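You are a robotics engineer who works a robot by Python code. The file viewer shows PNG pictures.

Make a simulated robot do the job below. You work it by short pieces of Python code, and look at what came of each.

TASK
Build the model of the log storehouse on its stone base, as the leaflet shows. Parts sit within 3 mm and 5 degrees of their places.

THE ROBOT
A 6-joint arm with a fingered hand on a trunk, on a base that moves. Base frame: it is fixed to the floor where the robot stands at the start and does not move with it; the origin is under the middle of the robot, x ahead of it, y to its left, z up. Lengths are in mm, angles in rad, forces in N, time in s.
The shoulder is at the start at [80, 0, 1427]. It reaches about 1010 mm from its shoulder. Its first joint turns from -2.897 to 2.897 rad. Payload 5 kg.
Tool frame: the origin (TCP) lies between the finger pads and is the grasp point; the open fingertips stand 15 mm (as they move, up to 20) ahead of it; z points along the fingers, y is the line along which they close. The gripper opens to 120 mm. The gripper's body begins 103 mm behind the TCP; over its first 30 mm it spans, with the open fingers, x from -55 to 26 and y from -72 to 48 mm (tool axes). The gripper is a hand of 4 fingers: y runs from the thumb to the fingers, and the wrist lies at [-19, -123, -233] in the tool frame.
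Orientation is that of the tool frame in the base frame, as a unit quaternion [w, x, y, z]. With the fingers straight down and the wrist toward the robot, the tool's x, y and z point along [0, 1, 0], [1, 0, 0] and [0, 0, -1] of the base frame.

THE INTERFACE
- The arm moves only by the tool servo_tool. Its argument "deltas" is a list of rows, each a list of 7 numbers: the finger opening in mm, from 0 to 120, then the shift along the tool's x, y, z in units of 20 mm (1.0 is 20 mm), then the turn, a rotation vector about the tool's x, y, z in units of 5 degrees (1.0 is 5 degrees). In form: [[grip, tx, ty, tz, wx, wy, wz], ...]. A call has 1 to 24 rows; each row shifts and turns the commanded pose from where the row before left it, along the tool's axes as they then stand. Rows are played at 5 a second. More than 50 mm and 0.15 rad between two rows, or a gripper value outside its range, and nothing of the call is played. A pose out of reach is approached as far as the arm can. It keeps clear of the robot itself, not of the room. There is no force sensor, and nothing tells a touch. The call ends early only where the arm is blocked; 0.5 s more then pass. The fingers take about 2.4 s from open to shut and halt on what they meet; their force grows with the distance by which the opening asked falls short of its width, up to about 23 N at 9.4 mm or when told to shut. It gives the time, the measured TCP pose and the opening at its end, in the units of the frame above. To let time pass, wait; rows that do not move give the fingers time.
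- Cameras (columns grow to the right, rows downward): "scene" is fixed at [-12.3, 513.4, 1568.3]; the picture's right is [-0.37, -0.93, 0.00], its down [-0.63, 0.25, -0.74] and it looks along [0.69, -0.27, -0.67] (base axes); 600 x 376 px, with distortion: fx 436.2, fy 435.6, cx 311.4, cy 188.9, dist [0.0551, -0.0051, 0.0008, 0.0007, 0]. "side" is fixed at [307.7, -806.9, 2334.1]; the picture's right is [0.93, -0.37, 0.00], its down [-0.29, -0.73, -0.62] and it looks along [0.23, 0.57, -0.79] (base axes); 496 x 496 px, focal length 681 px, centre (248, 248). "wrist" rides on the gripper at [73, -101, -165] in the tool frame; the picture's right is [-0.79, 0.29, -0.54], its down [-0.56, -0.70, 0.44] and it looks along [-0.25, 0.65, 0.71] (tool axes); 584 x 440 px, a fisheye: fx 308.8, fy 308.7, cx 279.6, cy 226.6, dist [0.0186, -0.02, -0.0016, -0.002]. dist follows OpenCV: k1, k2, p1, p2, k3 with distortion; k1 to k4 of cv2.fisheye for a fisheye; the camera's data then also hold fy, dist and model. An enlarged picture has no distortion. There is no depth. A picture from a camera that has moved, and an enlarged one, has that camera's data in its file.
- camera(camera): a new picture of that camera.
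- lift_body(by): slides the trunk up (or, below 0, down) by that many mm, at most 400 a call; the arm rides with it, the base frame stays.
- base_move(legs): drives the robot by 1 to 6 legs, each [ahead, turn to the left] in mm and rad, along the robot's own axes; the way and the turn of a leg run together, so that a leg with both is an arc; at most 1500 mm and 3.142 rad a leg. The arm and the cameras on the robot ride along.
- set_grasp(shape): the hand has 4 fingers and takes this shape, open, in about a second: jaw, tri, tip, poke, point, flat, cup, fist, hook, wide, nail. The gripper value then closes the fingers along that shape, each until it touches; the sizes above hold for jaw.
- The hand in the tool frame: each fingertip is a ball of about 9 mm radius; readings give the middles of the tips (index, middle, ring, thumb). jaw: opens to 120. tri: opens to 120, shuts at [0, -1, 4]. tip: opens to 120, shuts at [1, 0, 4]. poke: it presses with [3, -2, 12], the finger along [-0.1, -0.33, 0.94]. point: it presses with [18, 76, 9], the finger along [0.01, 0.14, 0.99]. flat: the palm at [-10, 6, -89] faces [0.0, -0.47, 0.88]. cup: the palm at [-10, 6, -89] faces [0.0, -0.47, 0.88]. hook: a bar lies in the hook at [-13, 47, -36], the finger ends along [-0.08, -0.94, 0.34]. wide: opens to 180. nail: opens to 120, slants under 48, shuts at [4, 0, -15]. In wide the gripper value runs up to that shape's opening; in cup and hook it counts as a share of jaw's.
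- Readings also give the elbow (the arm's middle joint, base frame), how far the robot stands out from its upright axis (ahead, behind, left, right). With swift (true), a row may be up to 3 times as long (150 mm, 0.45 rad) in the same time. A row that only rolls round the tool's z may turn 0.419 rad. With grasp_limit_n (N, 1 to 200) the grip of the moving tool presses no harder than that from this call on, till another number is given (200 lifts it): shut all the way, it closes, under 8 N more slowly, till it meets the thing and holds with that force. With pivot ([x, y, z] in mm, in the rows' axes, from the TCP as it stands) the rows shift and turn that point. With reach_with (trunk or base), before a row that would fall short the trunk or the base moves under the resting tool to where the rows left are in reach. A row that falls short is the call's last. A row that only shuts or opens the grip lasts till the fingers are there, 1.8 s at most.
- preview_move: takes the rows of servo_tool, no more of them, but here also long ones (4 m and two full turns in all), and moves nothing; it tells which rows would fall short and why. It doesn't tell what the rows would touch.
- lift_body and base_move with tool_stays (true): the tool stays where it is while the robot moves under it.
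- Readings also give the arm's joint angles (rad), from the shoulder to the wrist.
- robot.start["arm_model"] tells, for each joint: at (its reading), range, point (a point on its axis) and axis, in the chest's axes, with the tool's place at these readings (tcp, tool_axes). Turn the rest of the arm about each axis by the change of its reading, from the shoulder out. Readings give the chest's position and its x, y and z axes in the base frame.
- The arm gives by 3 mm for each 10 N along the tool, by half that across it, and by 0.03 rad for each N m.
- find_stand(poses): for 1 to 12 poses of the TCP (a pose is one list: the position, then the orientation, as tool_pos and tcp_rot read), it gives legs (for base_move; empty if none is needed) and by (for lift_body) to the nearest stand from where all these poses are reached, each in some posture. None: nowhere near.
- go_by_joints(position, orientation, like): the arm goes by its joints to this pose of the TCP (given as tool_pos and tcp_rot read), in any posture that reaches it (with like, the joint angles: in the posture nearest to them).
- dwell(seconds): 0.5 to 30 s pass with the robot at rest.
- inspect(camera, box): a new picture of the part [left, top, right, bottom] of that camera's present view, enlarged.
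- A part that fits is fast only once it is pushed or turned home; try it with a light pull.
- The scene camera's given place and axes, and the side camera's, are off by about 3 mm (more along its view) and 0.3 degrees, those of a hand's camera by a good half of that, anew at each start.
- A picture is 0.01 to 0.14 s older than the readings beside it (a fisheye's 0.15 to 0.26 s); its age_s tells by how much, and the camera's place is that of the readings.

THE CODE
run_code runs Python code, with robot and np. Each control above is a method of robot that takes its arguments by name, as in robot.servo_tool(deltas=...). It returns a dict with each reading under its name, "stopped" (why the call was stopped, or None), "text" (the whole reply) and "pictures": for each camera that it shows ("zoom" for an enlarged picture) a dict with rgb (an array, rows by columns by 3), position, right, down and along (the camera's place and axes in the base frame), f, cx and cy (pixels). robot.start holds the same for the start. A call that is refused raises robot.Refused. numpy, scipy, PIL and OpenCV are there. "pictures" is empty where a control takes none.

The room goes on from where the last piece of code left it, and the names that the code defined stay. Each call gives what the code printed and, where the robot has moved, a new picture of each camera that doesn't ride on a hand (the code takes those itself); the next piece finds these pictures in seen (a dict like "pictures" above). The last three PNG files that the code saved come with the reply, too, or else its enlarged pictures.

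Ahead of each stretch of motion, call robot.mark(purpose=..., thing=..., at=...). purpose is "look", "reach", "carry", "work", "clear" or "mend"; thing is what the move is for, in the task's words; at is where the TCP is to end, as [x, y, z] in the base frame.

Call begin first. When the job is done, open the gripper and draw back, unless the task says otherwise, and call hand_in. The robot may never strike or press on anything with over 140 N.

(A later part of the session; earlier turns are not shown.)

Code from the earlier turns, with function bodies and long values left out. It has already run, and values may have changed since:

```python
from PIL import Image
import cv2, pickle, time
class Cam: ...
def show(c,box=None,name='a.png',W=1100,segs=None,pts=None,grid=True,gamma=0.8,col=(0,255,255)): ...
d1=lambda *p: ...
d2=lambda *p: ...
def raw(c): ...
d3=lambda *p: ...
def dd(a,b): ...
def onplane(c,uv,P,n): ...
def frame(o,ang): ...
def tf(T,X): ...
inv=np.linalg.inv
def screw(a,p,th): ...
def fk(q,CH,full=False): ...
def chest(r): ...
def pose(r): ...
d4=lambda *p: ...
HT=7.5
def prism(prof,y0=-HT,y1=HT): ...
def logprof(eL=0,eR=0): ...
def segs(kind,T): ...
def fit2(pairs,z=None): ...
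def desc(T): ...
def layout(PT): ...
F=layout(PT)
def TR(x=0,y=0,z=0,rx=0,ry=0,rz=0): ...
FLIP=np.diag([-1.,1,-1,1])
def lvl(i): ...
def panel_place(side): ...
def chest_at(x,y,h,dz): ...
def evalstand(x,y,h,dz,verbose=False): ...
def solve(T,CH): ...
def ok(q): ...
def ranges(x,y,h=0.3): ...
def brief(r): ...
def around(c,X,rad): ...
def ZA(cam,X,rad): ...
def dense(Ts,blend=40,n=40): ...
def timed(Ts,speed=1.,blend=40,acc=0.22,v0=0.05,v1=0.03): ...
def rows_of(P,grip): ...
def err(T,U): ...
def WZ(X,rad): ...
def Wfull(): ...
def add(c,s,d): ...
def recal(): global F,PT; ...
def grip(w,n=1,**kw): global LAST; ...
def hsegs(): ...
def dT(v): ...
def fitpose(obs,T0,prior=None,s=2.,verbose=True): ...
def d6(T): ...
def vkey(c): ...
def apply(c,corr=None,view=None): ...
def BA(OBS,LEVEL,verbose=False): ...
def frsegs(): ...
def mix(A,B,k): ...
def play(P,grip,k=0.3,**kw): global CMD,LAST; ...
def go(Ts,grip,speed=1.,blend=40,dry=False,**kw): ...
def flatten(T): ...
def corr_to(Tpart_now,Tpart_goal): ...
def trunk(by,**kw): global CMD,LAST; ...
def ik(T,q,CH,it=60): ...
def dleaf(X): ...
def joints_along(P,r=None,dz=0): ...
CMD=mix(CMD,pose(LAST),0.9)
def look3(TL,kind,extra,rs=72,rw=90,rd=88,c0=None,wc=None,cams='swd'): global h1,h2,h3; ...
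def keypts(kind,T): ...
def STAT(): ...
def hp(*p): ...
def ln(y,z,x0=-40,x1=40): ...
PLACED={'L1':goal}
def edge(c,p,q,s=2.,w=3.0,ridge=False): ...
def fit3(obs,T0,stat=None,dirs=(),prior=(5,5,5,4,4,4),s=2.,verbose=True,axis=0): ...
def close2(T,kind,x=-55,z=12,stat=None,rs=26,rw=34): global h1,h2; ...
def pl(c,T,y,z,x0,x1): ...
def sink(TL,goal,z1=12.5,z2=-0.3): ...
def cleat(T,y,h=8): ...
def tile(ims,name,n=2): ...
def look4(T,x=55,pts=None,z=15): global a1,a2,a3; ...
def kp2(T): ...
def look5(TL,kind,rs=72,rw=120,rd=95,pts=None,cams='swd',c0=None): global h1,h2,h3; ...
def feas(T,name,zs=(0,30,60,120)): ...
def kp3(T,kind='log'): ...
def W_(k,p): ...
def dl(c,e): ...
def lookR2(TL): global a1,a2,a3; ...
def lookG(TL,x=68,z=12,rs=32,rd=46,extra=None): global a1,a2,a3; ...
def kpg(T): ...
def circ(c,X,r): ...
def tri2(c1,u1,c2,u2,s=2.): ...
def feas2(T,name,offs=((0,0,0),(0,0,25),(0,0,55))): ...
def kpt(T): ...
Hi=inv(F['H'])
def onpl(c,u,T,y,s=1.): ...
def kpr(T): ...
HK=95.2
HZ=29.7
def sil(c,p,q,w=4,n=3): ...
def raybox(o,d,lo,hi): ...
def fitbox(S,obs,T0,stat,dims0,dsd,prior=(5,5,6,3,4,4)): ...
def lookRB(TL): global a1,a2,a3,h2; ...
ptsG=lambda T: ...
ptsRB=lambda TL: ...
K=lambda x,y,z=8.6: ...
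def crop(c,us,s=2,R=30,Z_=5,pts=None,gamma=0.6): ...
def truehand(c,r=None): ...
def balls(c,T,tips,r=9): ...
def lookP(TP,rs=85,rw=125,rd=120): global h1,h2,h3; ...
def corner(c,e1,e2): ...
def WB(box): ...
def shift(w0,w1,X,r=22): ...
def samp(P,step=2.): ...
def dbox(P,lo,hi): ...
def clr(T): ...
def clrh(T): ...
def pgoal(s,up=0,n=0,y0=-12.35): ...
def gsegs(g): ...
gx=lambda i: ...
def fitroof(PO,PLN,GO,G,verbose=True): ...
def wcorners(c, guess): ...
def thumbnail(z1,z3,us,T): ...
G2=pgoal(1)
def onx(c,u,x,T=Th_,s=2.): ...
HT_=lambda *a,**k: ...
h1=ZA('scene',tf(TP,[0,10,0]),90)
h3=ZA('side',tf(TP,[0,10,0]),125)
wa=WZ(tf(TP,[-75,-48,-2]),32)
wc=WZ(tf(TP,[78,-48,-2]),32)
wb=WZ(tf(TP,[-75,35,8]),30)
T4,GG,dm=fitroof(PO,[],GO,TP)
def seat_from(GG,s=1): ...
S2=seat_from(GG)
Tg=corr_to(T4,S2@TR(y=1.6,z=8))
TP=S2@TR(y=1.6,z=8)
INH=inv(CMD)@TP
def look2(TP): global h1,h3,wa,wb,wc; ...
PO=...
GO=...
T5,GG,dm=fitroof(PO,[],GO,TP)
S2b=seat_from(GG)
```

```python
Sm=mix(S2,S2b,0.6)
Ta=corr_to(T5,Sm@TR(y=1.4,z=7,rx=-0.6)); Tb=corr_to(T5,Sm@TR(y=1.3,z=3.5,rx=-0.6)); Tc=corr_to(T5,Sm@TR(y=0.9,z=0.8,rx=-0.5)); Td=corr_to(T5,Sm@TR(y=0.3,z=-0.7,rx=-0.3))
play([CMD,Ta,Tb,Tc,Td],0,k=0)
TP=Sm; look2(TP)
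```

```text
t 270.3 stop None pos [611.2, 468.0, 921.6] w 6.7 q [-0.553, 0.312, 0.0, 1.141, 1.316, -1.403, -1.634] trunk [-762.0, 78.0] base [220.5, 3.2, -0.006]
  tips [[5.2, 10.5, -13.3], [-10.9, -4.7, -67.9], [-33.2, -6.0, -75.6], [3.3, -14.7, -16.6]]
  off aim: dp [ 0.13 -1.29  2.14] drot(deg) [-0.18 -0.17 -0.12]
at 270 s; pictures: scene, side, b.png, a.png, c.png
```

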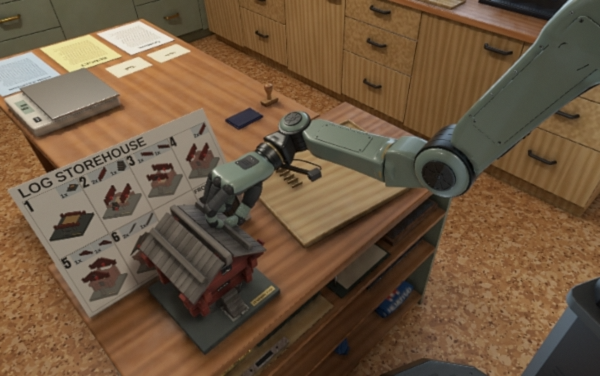

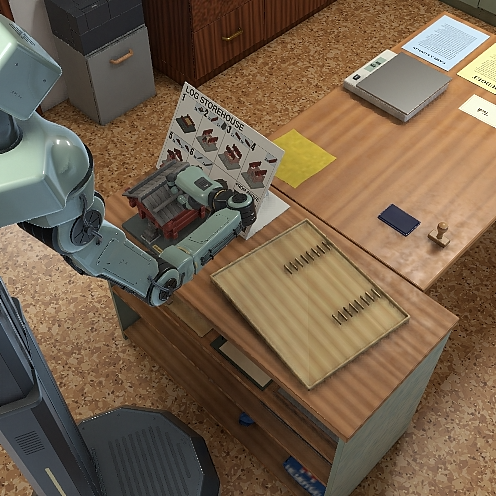

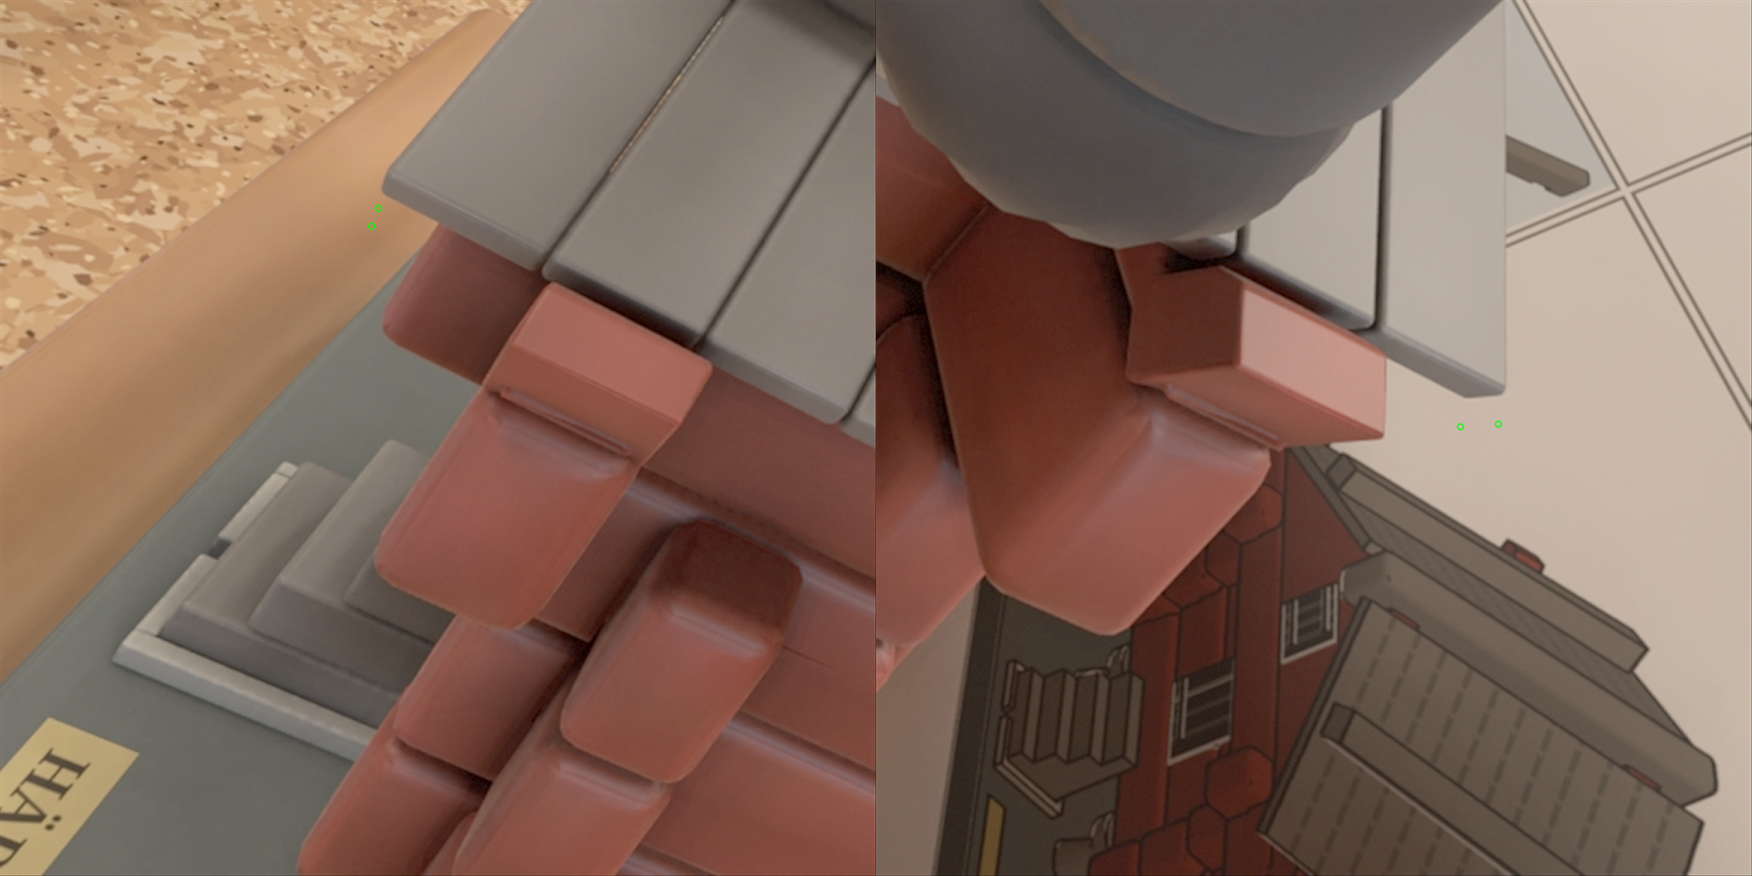

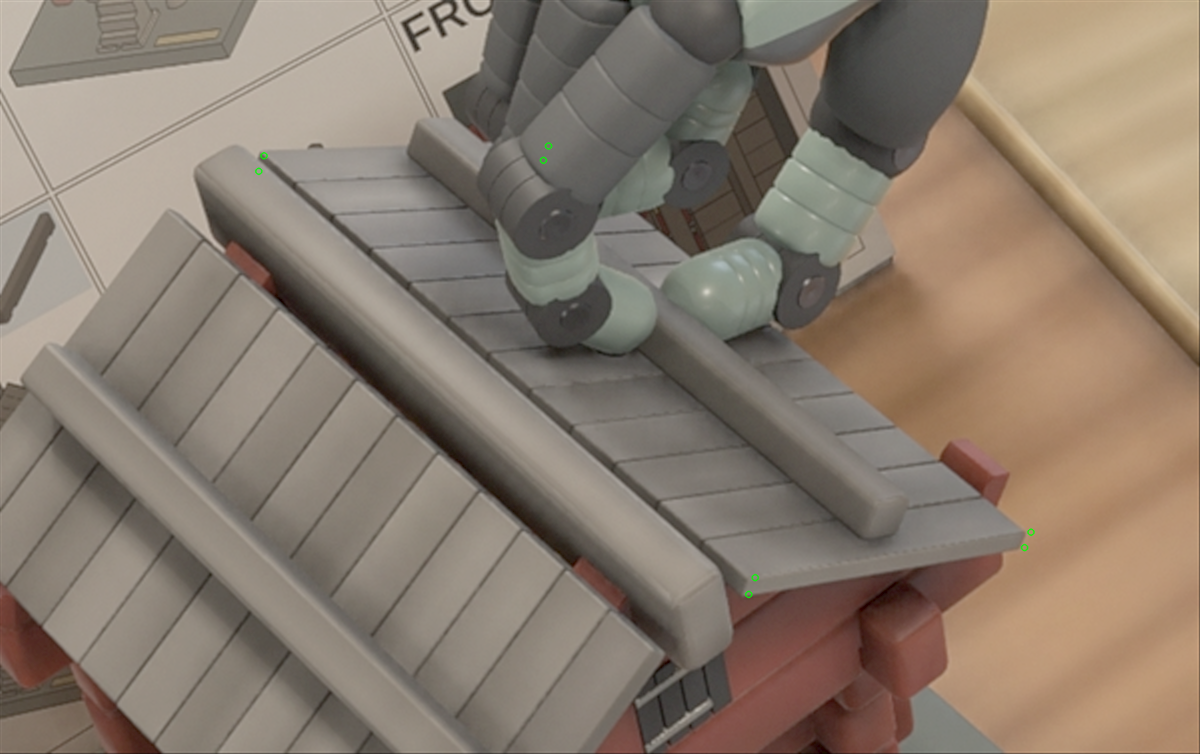

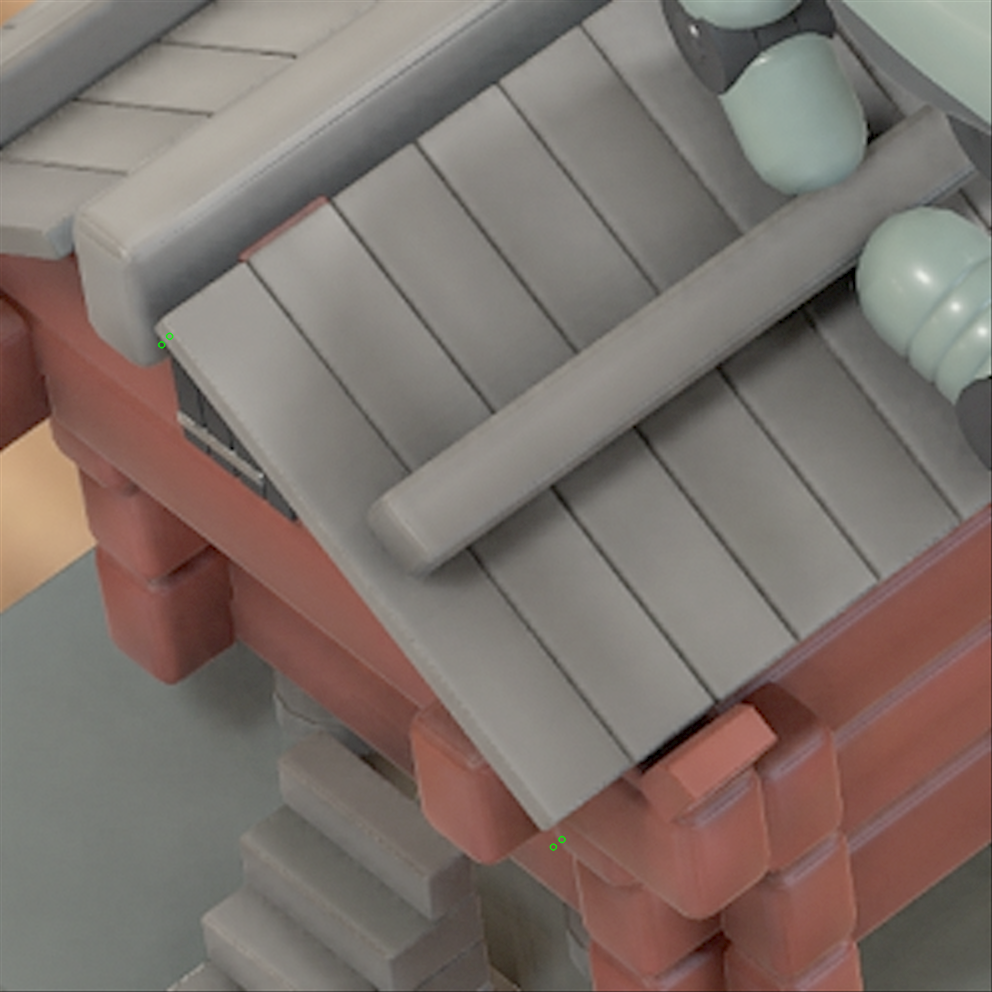

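```python
PO=[(wa,1.5,[((-1,-1,1),(389,171)),((-1,-1,0),(382,190)),((gx(1),-1,1),(552,256)),((gx(2),-1,1),(707,336)),((gx(3),-1,1),(853,408))]),
    (wc,1.5,[((1,-1,1),(629,391)),((1,-1,0),(593,397)),((gx(11),-1,1),(503,326)),((gx(10),-1,1),(366,255))]),
    (h1,2,[((1,1,1),(258,151)),((-1,1,1),(750,576)),((-1,1,0),(744,594)),((-1,-1,1),(1026,532)),((-1,-1,0),(1020,549))]),
    (h3,2,[((-1,1,1),(160,322)),((-1,-1,1),(552,823)),((-1,-1,0),(544,830)),((gx(1),1,1),(246,262)),((gx(2),1,1),(331,203)),((gx(3),1,1),(415,144)),((gx(4),1,1),(498,85)),((gx(1),-1,1),(636,763)),((gx(2),-1,1),(719,703)),((gx(3),-1,1),(800,642)),((gx(4),-1,1),(881,582))])]
GO=[(wa,1.5,'GW',[((HK,-HT,HZ),(512,345)),((HK,HT,HZ),(677,421)),((90.9,-HT,32.5),(551,282)),((90.9,HT,32.5),(712,363))]),
    (wc,1.5,'GP',[((HK,-HT,HZ),(364,369)),((HK,HT,HZ),(507,436)),((90.9,-HT,32.5),(368,283)),((90.9,HT,32.5),(510,353))]),
    (h1,2,'GW',[((HK,HT,HZ),(968,438)),((HK,-HT,HZ),(1009,473))]),
    (h3,2,'GW',[((HK,-HT,HZ),(694,797)),((HK,HT,HZ),(776,738)),((7.85,-HT,76.3),(240,256)),((7.85,HT,76.3),(323,196))])]
T6,GG,dm=fitroof(PO,[],GO,TP)
S2c=seat_from(GG); print('now vs seat',d6(inv(S2c)@T6)); print('now vs earlier seat',d6(inv(Sm)@T6))
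```

```text
res [0.2 0.2 0.1 0.  0.4 0.4 0.  0.2 0.3 0.  0.2 0.4 0.3 0.5 0.4 0.4 0.5 0.2 0.  0.1 0.1 0.2 0.2 0.1 0.2 0.8 0.3 0.5 0.5 0.5 0.3 0.4 0.5 0.2 0.2 0.7 0.6 0.2 0.2]
panel vs goal [ 0.3   1.83  0.48 -0.   -0.07 -0.14] sd [0.16 0.13 0.24 0.18 0.11 0.09] 
dims [92.92 43.69  4.44] view [ 0.87  0.59 -0.96 -0.03 -0.03  0.11] 
GW [ 0.1   0.1   0.44  0.29 -0.14 -0.03] GP [-0.63 -0.63  0.28  0.32 -0.11 -0.09]
GW peak in panel frame (z from underside) [-67.82  45.6   -0.62]
GW hook foot in panel frame (z from underside) [-68.05 -45.66  -0.6 ]
GP peak in panel frame (z from underside) [66.7  45.83 -0.65]
GP hook foot in panel frame (z from underside) [ 66.81 -45.43  -0.67]
now vs seat xyz [0.59 1.7  0.64] rxyz [ 0.   -0.02 -0.1 ]
now vs earlier seat xyz [0.3  1.83 0.48] rxyz [-0.   -0.07 -0.14]
at 270 s; pictures: none, as the robot has not moved
```

```python
d=S2c[:3,:3]@np.array([-0.3,-2.1,0.3]); Tg=TR(*d)@CMD
play([CMD,Tg],0,k=0)
robot.mark(purpose='clear',thing='right roof panel',at=[float(v) for v in (CMD@TR(z=-60))[:3,3]])
grip(20); HELD=None
look2(Sm)
```

```text
t 270.8 stop None pos [611.8, 466.6, 918.4] w 7.1 q [-0.552, 0.314, 0.0, 1.136, 1.316, -1.405, -1.637] trunk [-762.0, 78.0] base [220.5, 3.2, -0.006]
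  tips [[5.2, 10.5, -13.3], [-10.9, -4.7, -67.9], [-33.2, -6.0, -75.6], [3.3, -14.7, -16.6]]
  off aim: dp [ 0.21 -0.82 -0.16] drot(deg) [-0.18 -0.17 -0.12]
t 272.3 stop None pos [612.0, 466.1, 918.4] w 25.4 q [-0.55, 0.314, 0.0, 1.14, 1.312, -1.407, -1.635] trunk [-762.0, 78.0] base [220.5, 3.2, -0.006]
  tips [[3.7, 20.3, -15.0], [-11.0, -4.2, -55.3], [-32.9, -8.4, -65.8], [2.9, -24.3, -17.2]]
at 272 s; pictures: scene, side, b.png, a.png, c.png
```

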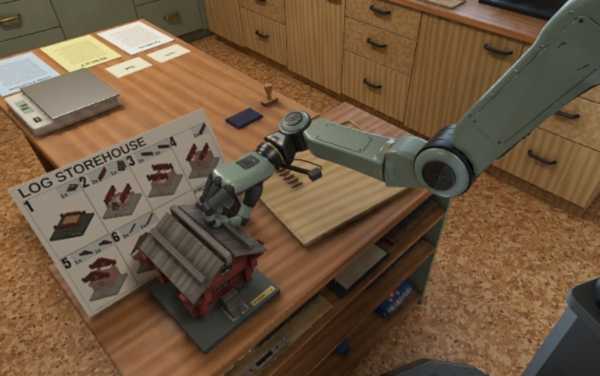

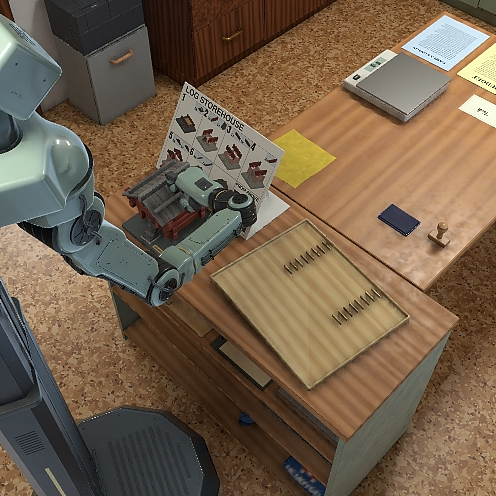

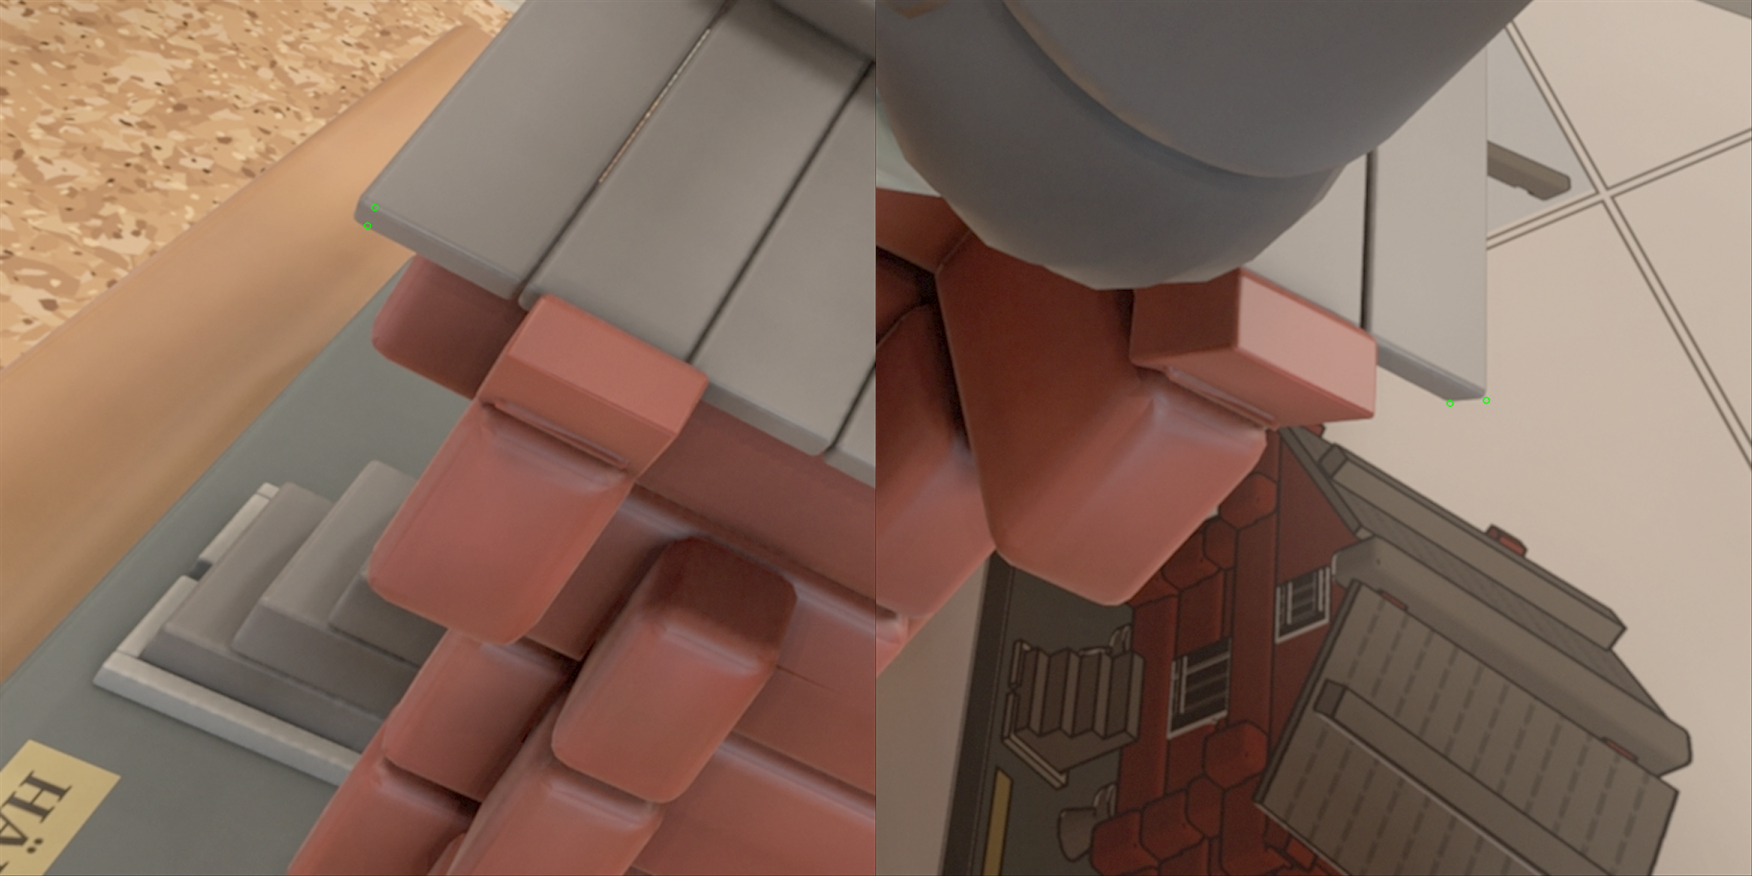

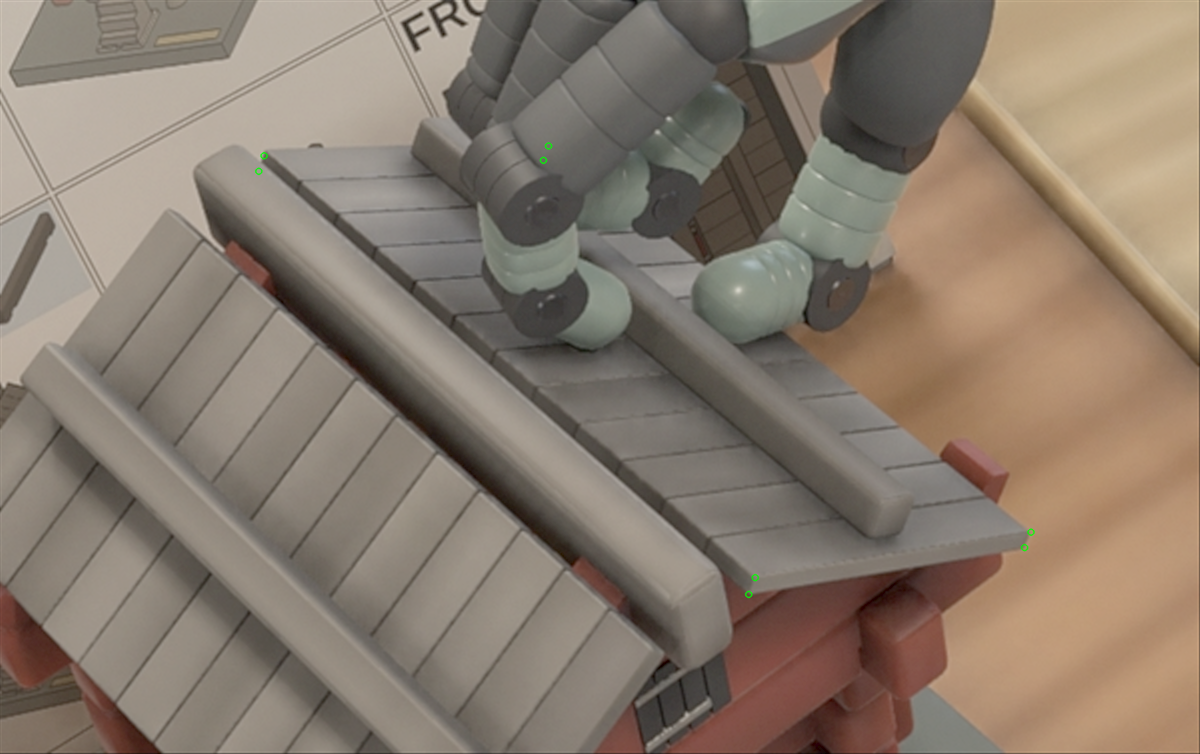

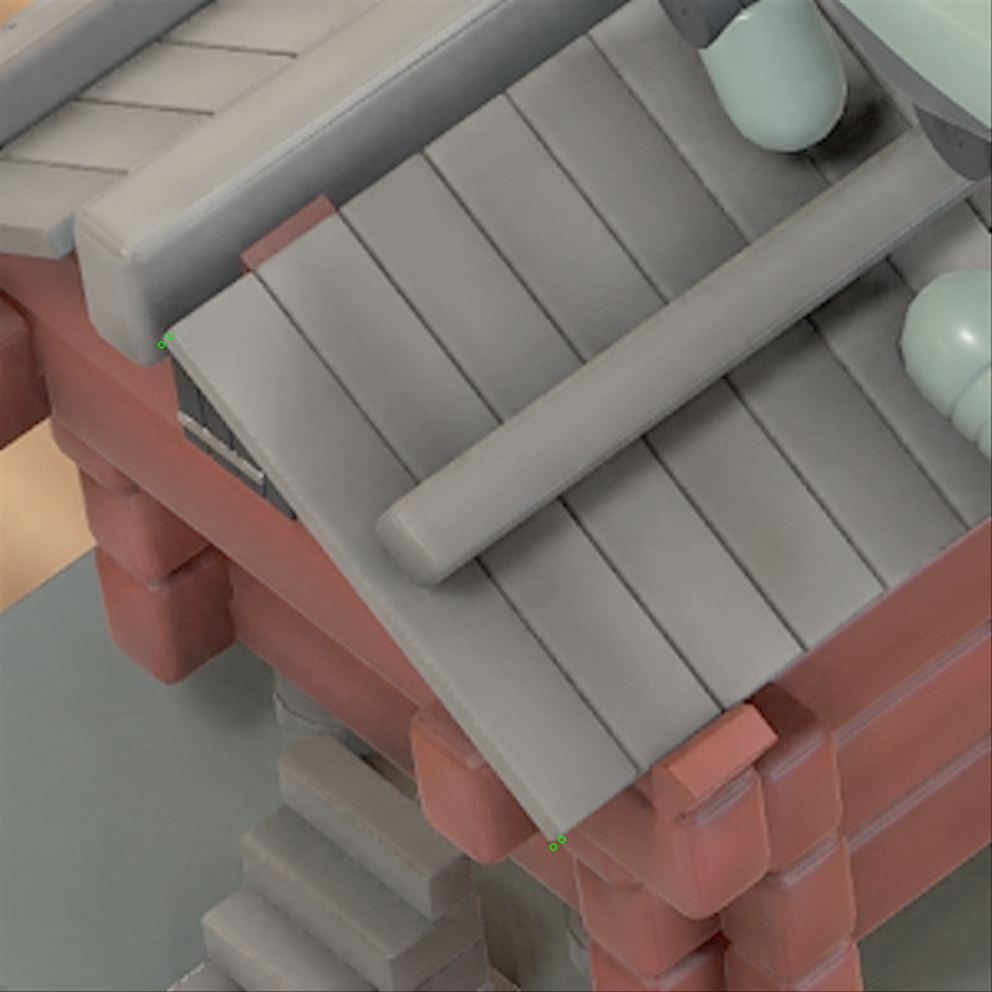

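```python
Wa=CMD@TR(z=-55)
We=mix(CMD,F['p1']@TR(z=23)@FLIP,0.45); We[:3,3]=[765,225,915]
Wm=mix(Wa,We,0.45); Wm[2,3]=975
robot.mark(purpose='clear',thing='right roof panel',at=[float(v) for v in We[:3,3]])
P=go([Wa,Wm,We],24,dry=True,blend=30)
print([round(clrh(T)) for T in P])
play(P,lambda i,n:24 if i<4 else min(100,24+(i-3)*12))
PLACED['p2']=Sm
z1=ZA('scene',hp(0,-15,60),140); show(z1,None,'a.png',1200,grid=False,gamma=0.65)
z3=ZA('side',hp(0,-15,55),165); show(z3,None,'c.png',992,grid=False,gamma=0.65)
z2=WZ(hp(0,-15,55),170); show(z2,None,'b.png',1168,grid=False,gamma=0.65)
```

```text
rows 13 unreached 0 elbow 1.09..1.54 pitch -1.50..-1.35 roll -1.66..-1.12 leaflet 161
[17, 22, 35, 60, 89, 109, 129, 143, 159, 176, 191, 203, 211, 215]
t 275.4 stop None pos [765.2, 222.9, 914.0] w 97.0 q [-0.058, 0.136, 0.0, 1.539, 0.974, -1.351, -1.124] trunk [-762.0, 78.0] base [220.5, 3.2, -0.006]
  tips [[0.7, 58.0, 5.3], [-11.0, -4.2, -55.3], [-32.9, -8.4, -65.8], [3.0, -57.8, 4.3]]
  off aim: dp [ 0.2 -2.1 -1. ] drot(deg) [-0.01 -0.09 -0.18]
at 275 s; pictures: scene, side, a.png, c.png, b.png
```

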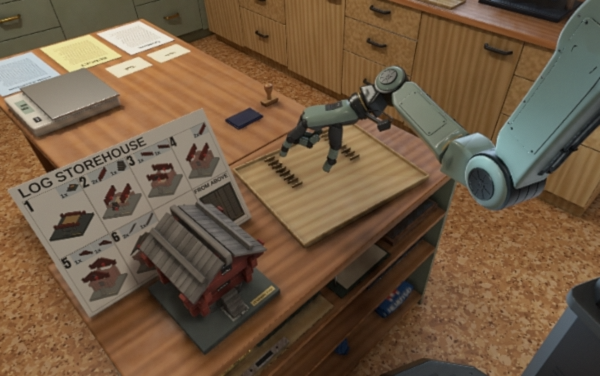

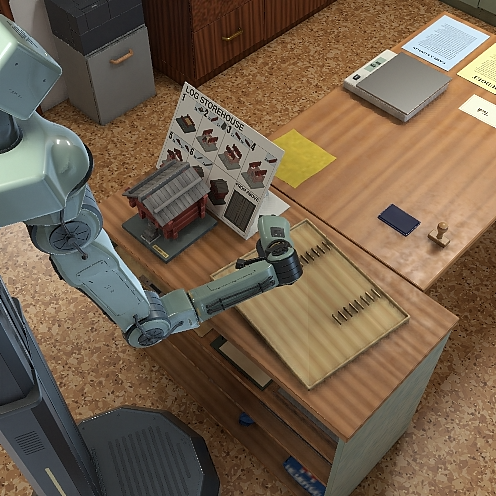

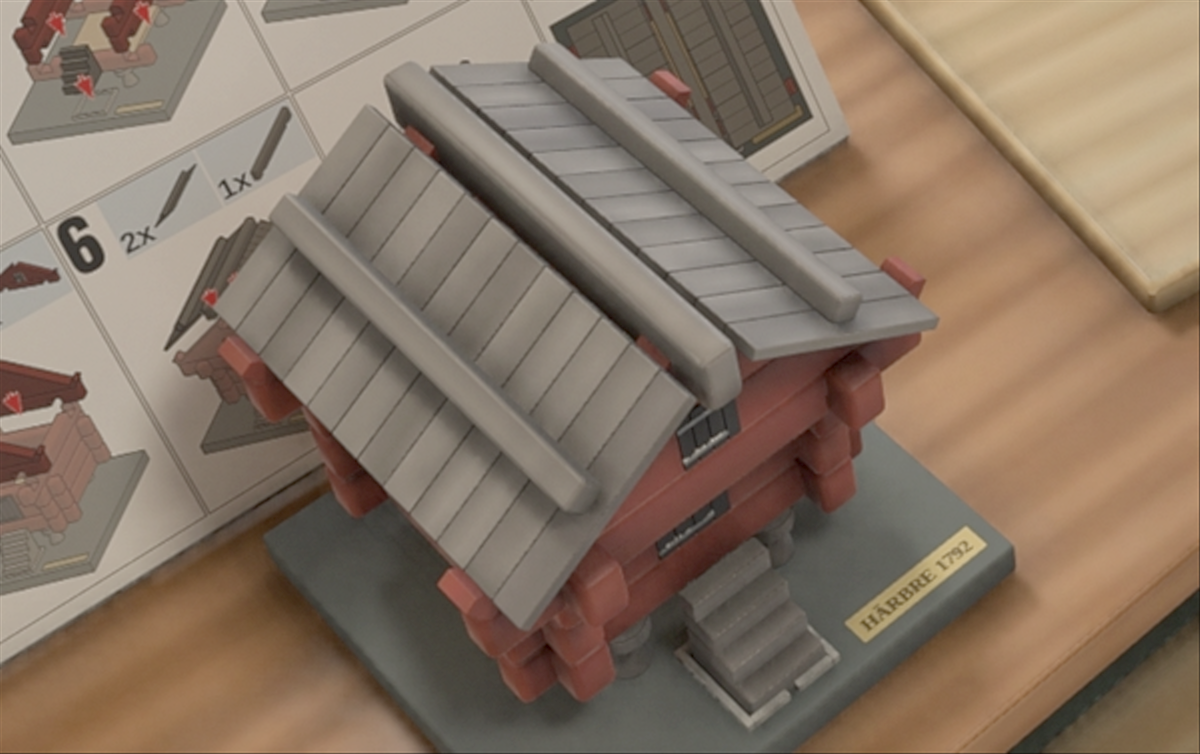

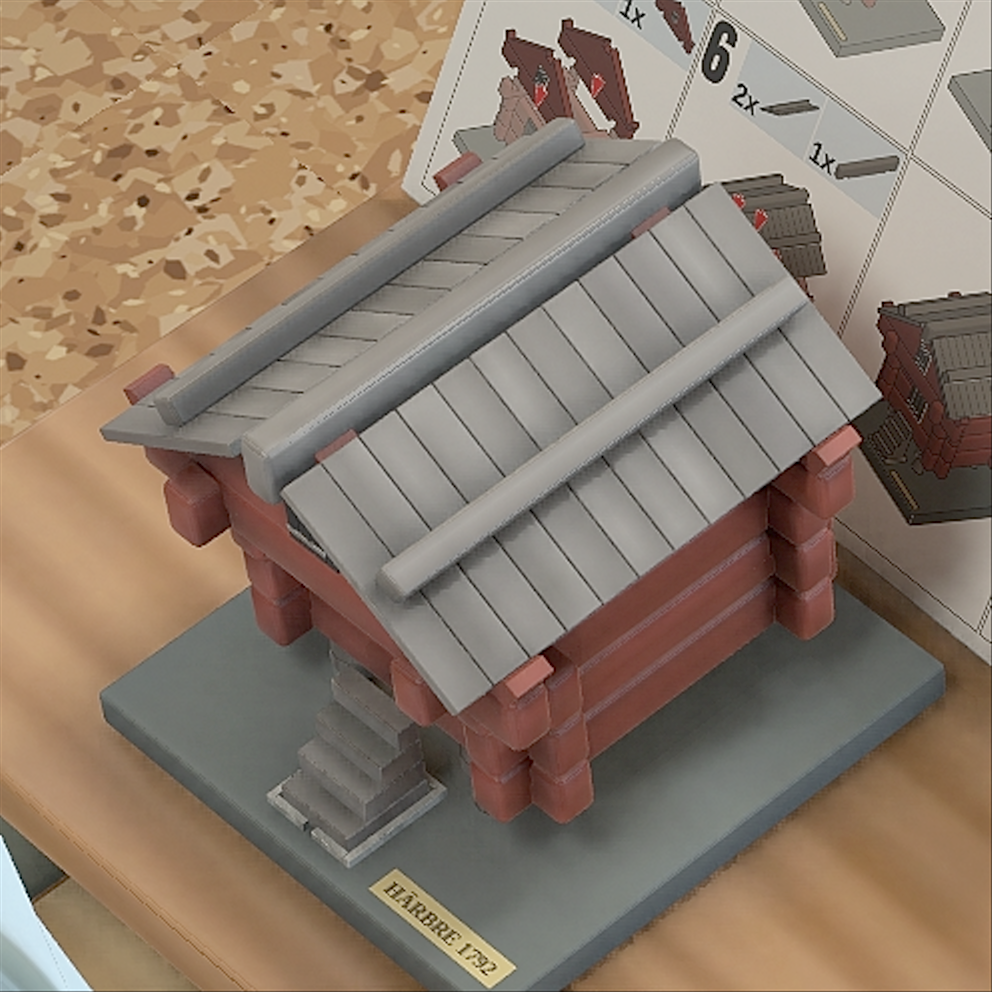

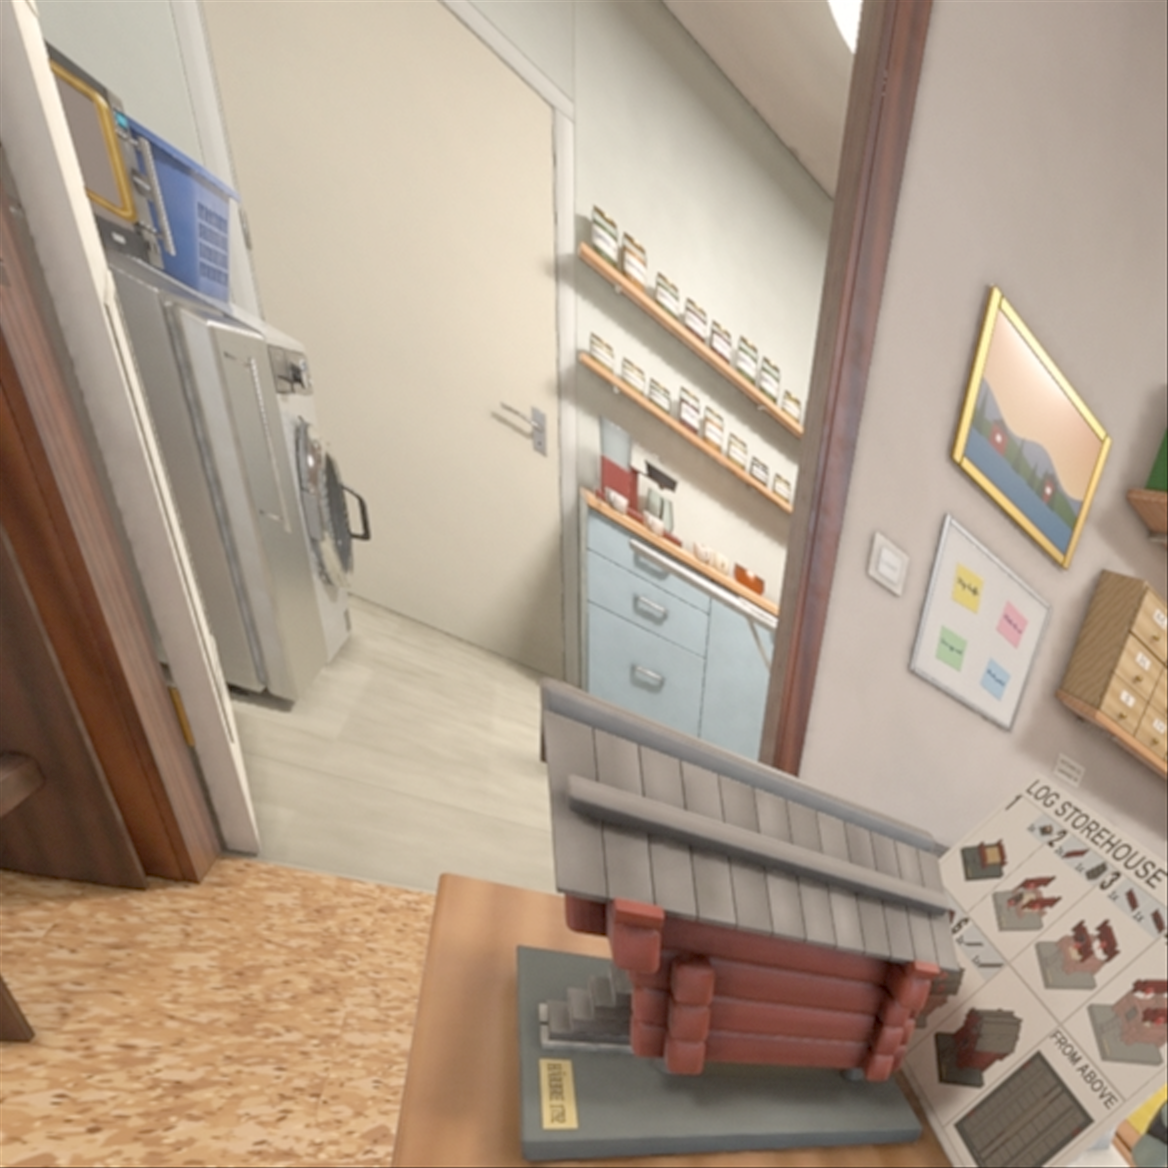

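```python
A2,B2=92.7,43.8
def cuts(cam,Xs,rad,W):
    cs=[ZA(cam,X,rad) for X in Xs]; return cs
sa=ZA('scene',hp(0,-75,115),85); sb=ZA('scene',hp(0,60,115),85); da=ZA('side',hp(0,-85,112),105); db=ZA('side',hp(0,60,112),105)
P1g=pgoal(-1,up=0.45); P2g=pgoal(1,up=0.45)
pts=np.r_[[tf(T,[x*A2,y*B2,9.3]) for T in(P1g,P2g) for x in(-1,1) for y in(-1,1)]]
Image.fromarray(np.vstack([show(c,None,None,1200,grid=False,gamma=0.6,pts=pts) for c in(sa,sb)])).save('a.png')
show(da,None,'b.png',992,grid=False,gamma=0.6,pts=pts); show(db,None,'c.png',992,grid=False,gamma=0.6,pts=pts)
for c in(sa,sb,da,db): print(c.name,np.round(2*c.proj(pts)).tolist())
```

```text
scene [[618.0, 416.0], [364.0, 766.0], [133.0, -26.0], [-95.0, 282.0], [997.0, 300.0], [720.0, 343.0], [518.0, -92.0], [233.0, -83.0]]
scene [[996.0, 764.0], [717.0, 1149.0], [464.0, 279.0], [212.0, 617.0], [1413.0, 636.0], [1108.0, 685.0], [886.0, 207.0], [573.0, 215.0]]
side [[364.0, 425.0], [172.0, 403.0], [1024.0, -36.0], [817.0, -42.0], [712.0, 833.0], [450.0, 492.0], [1359.0, 353.0], [1110.0, 25.0]]
side [[-167.0, 794.0], [-365.0, 771.0], [513.0, 319.0], [300.0, 313.0], [192.0, 1214.0], [-78.0, 864.0], [858.0, 720.0], [602.0, 382.0]]
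at 275 s; pictures: a.png, b.png, c.png
```

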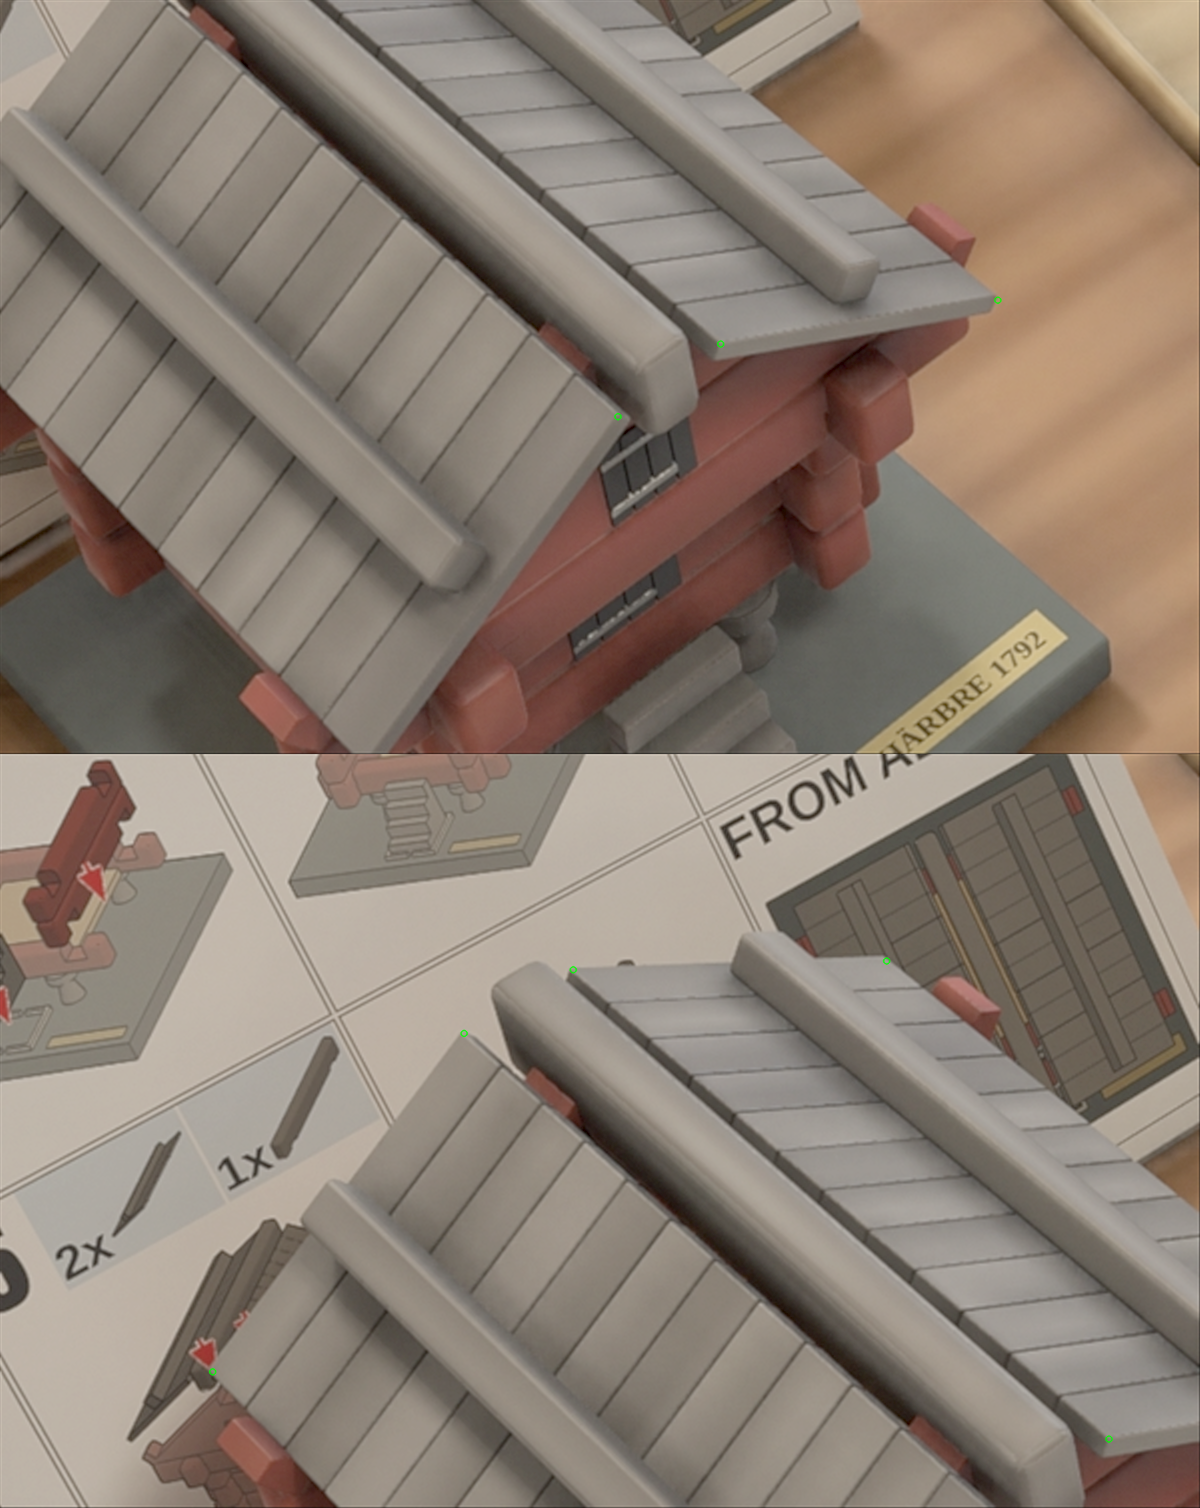

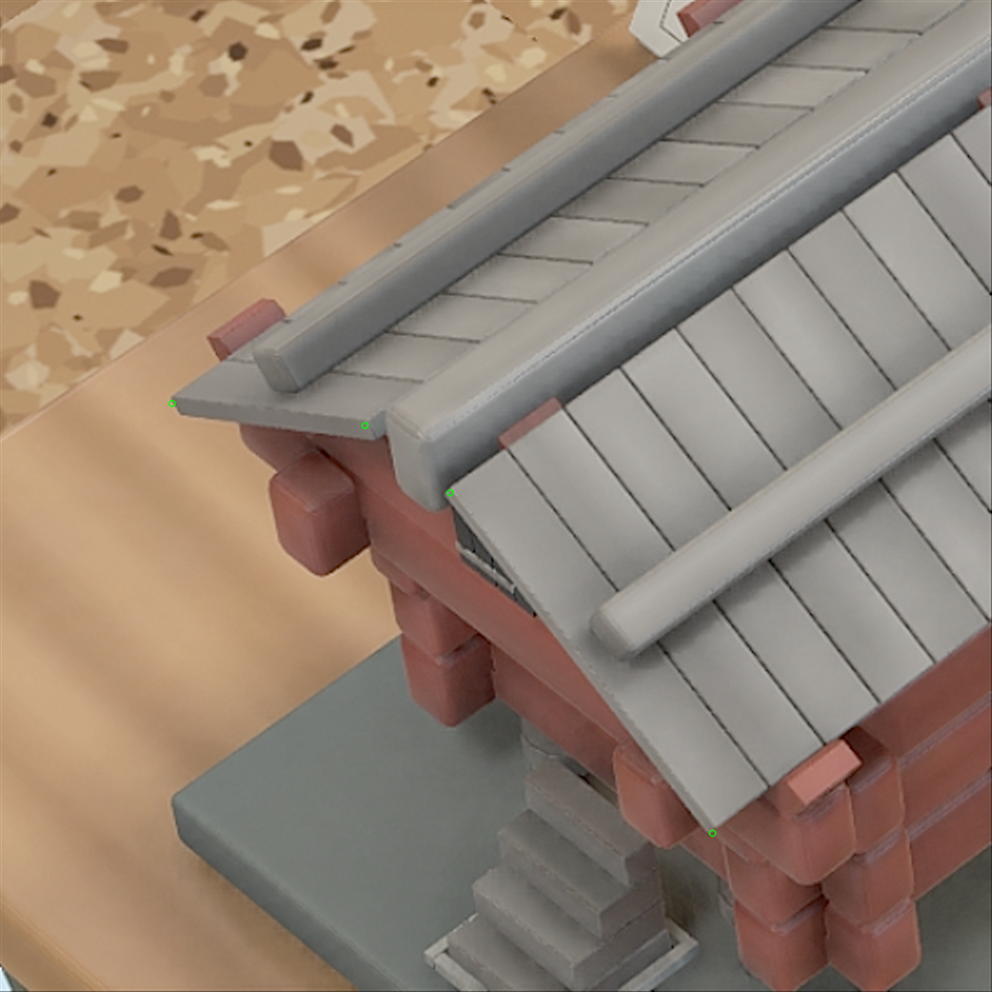

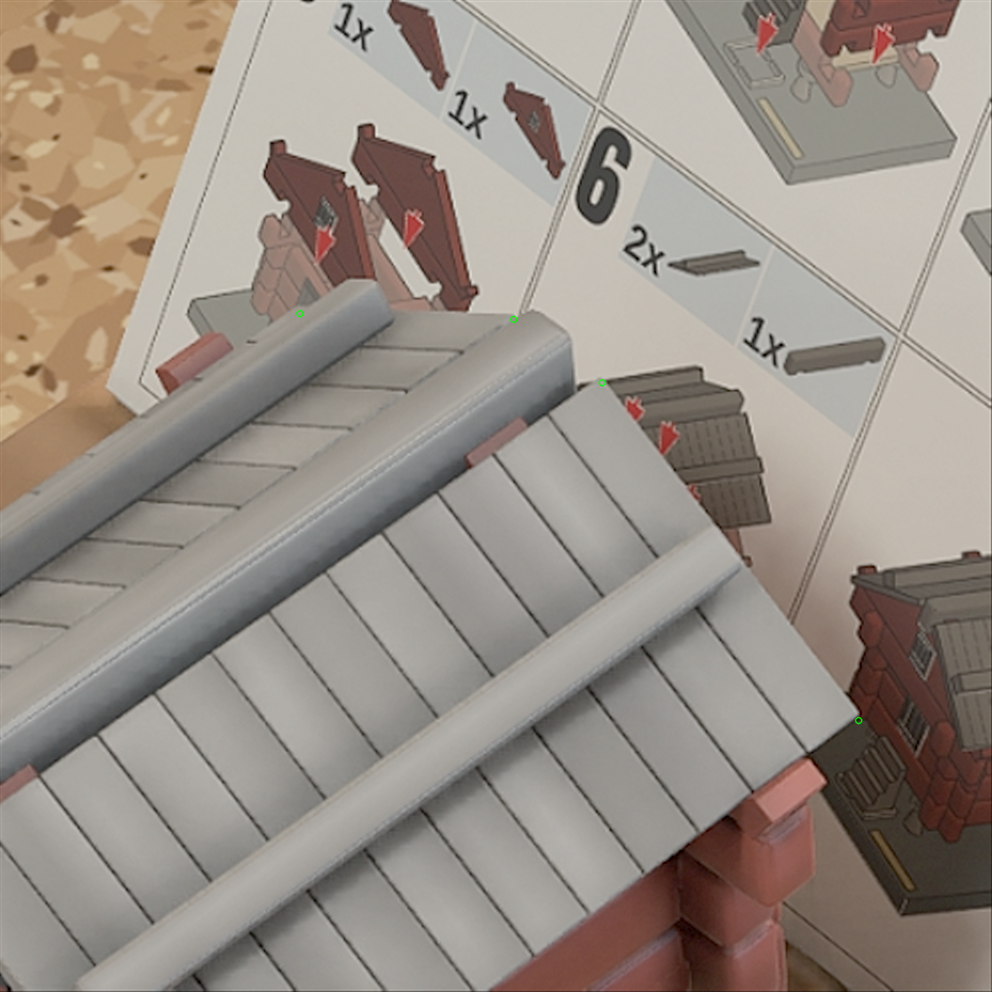

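```python
a0=robot.start['pictures']['scene']['rgb']; a1_=robot.camera(camera='scene')['pictures']['scene']['rgb']
b0=robot.start['pictures']['side']['rgb']; b1=robot.camera(camera='side')['pictures']['side']['rgb']
def df(x,y): return np.clip(3*np.abs(cv2.GaussianBlur(x,(3,3),0).astype(int)-cv2.GaussianBlur(y,(3,3),0).astype(int)),0,255).astype(np.uint8)
Image.fromarray(np.vstack([np.hstack([a0,a1_]),np.hstack([df(a0,a1_),np.zeros_like(a0)])])).save('a.png')
Image.fromarray(np.hstack([b0,b1,df(b0,b1)])).save('b.png')
```

```text
at 275 s; pictures: a.png, b.png
```

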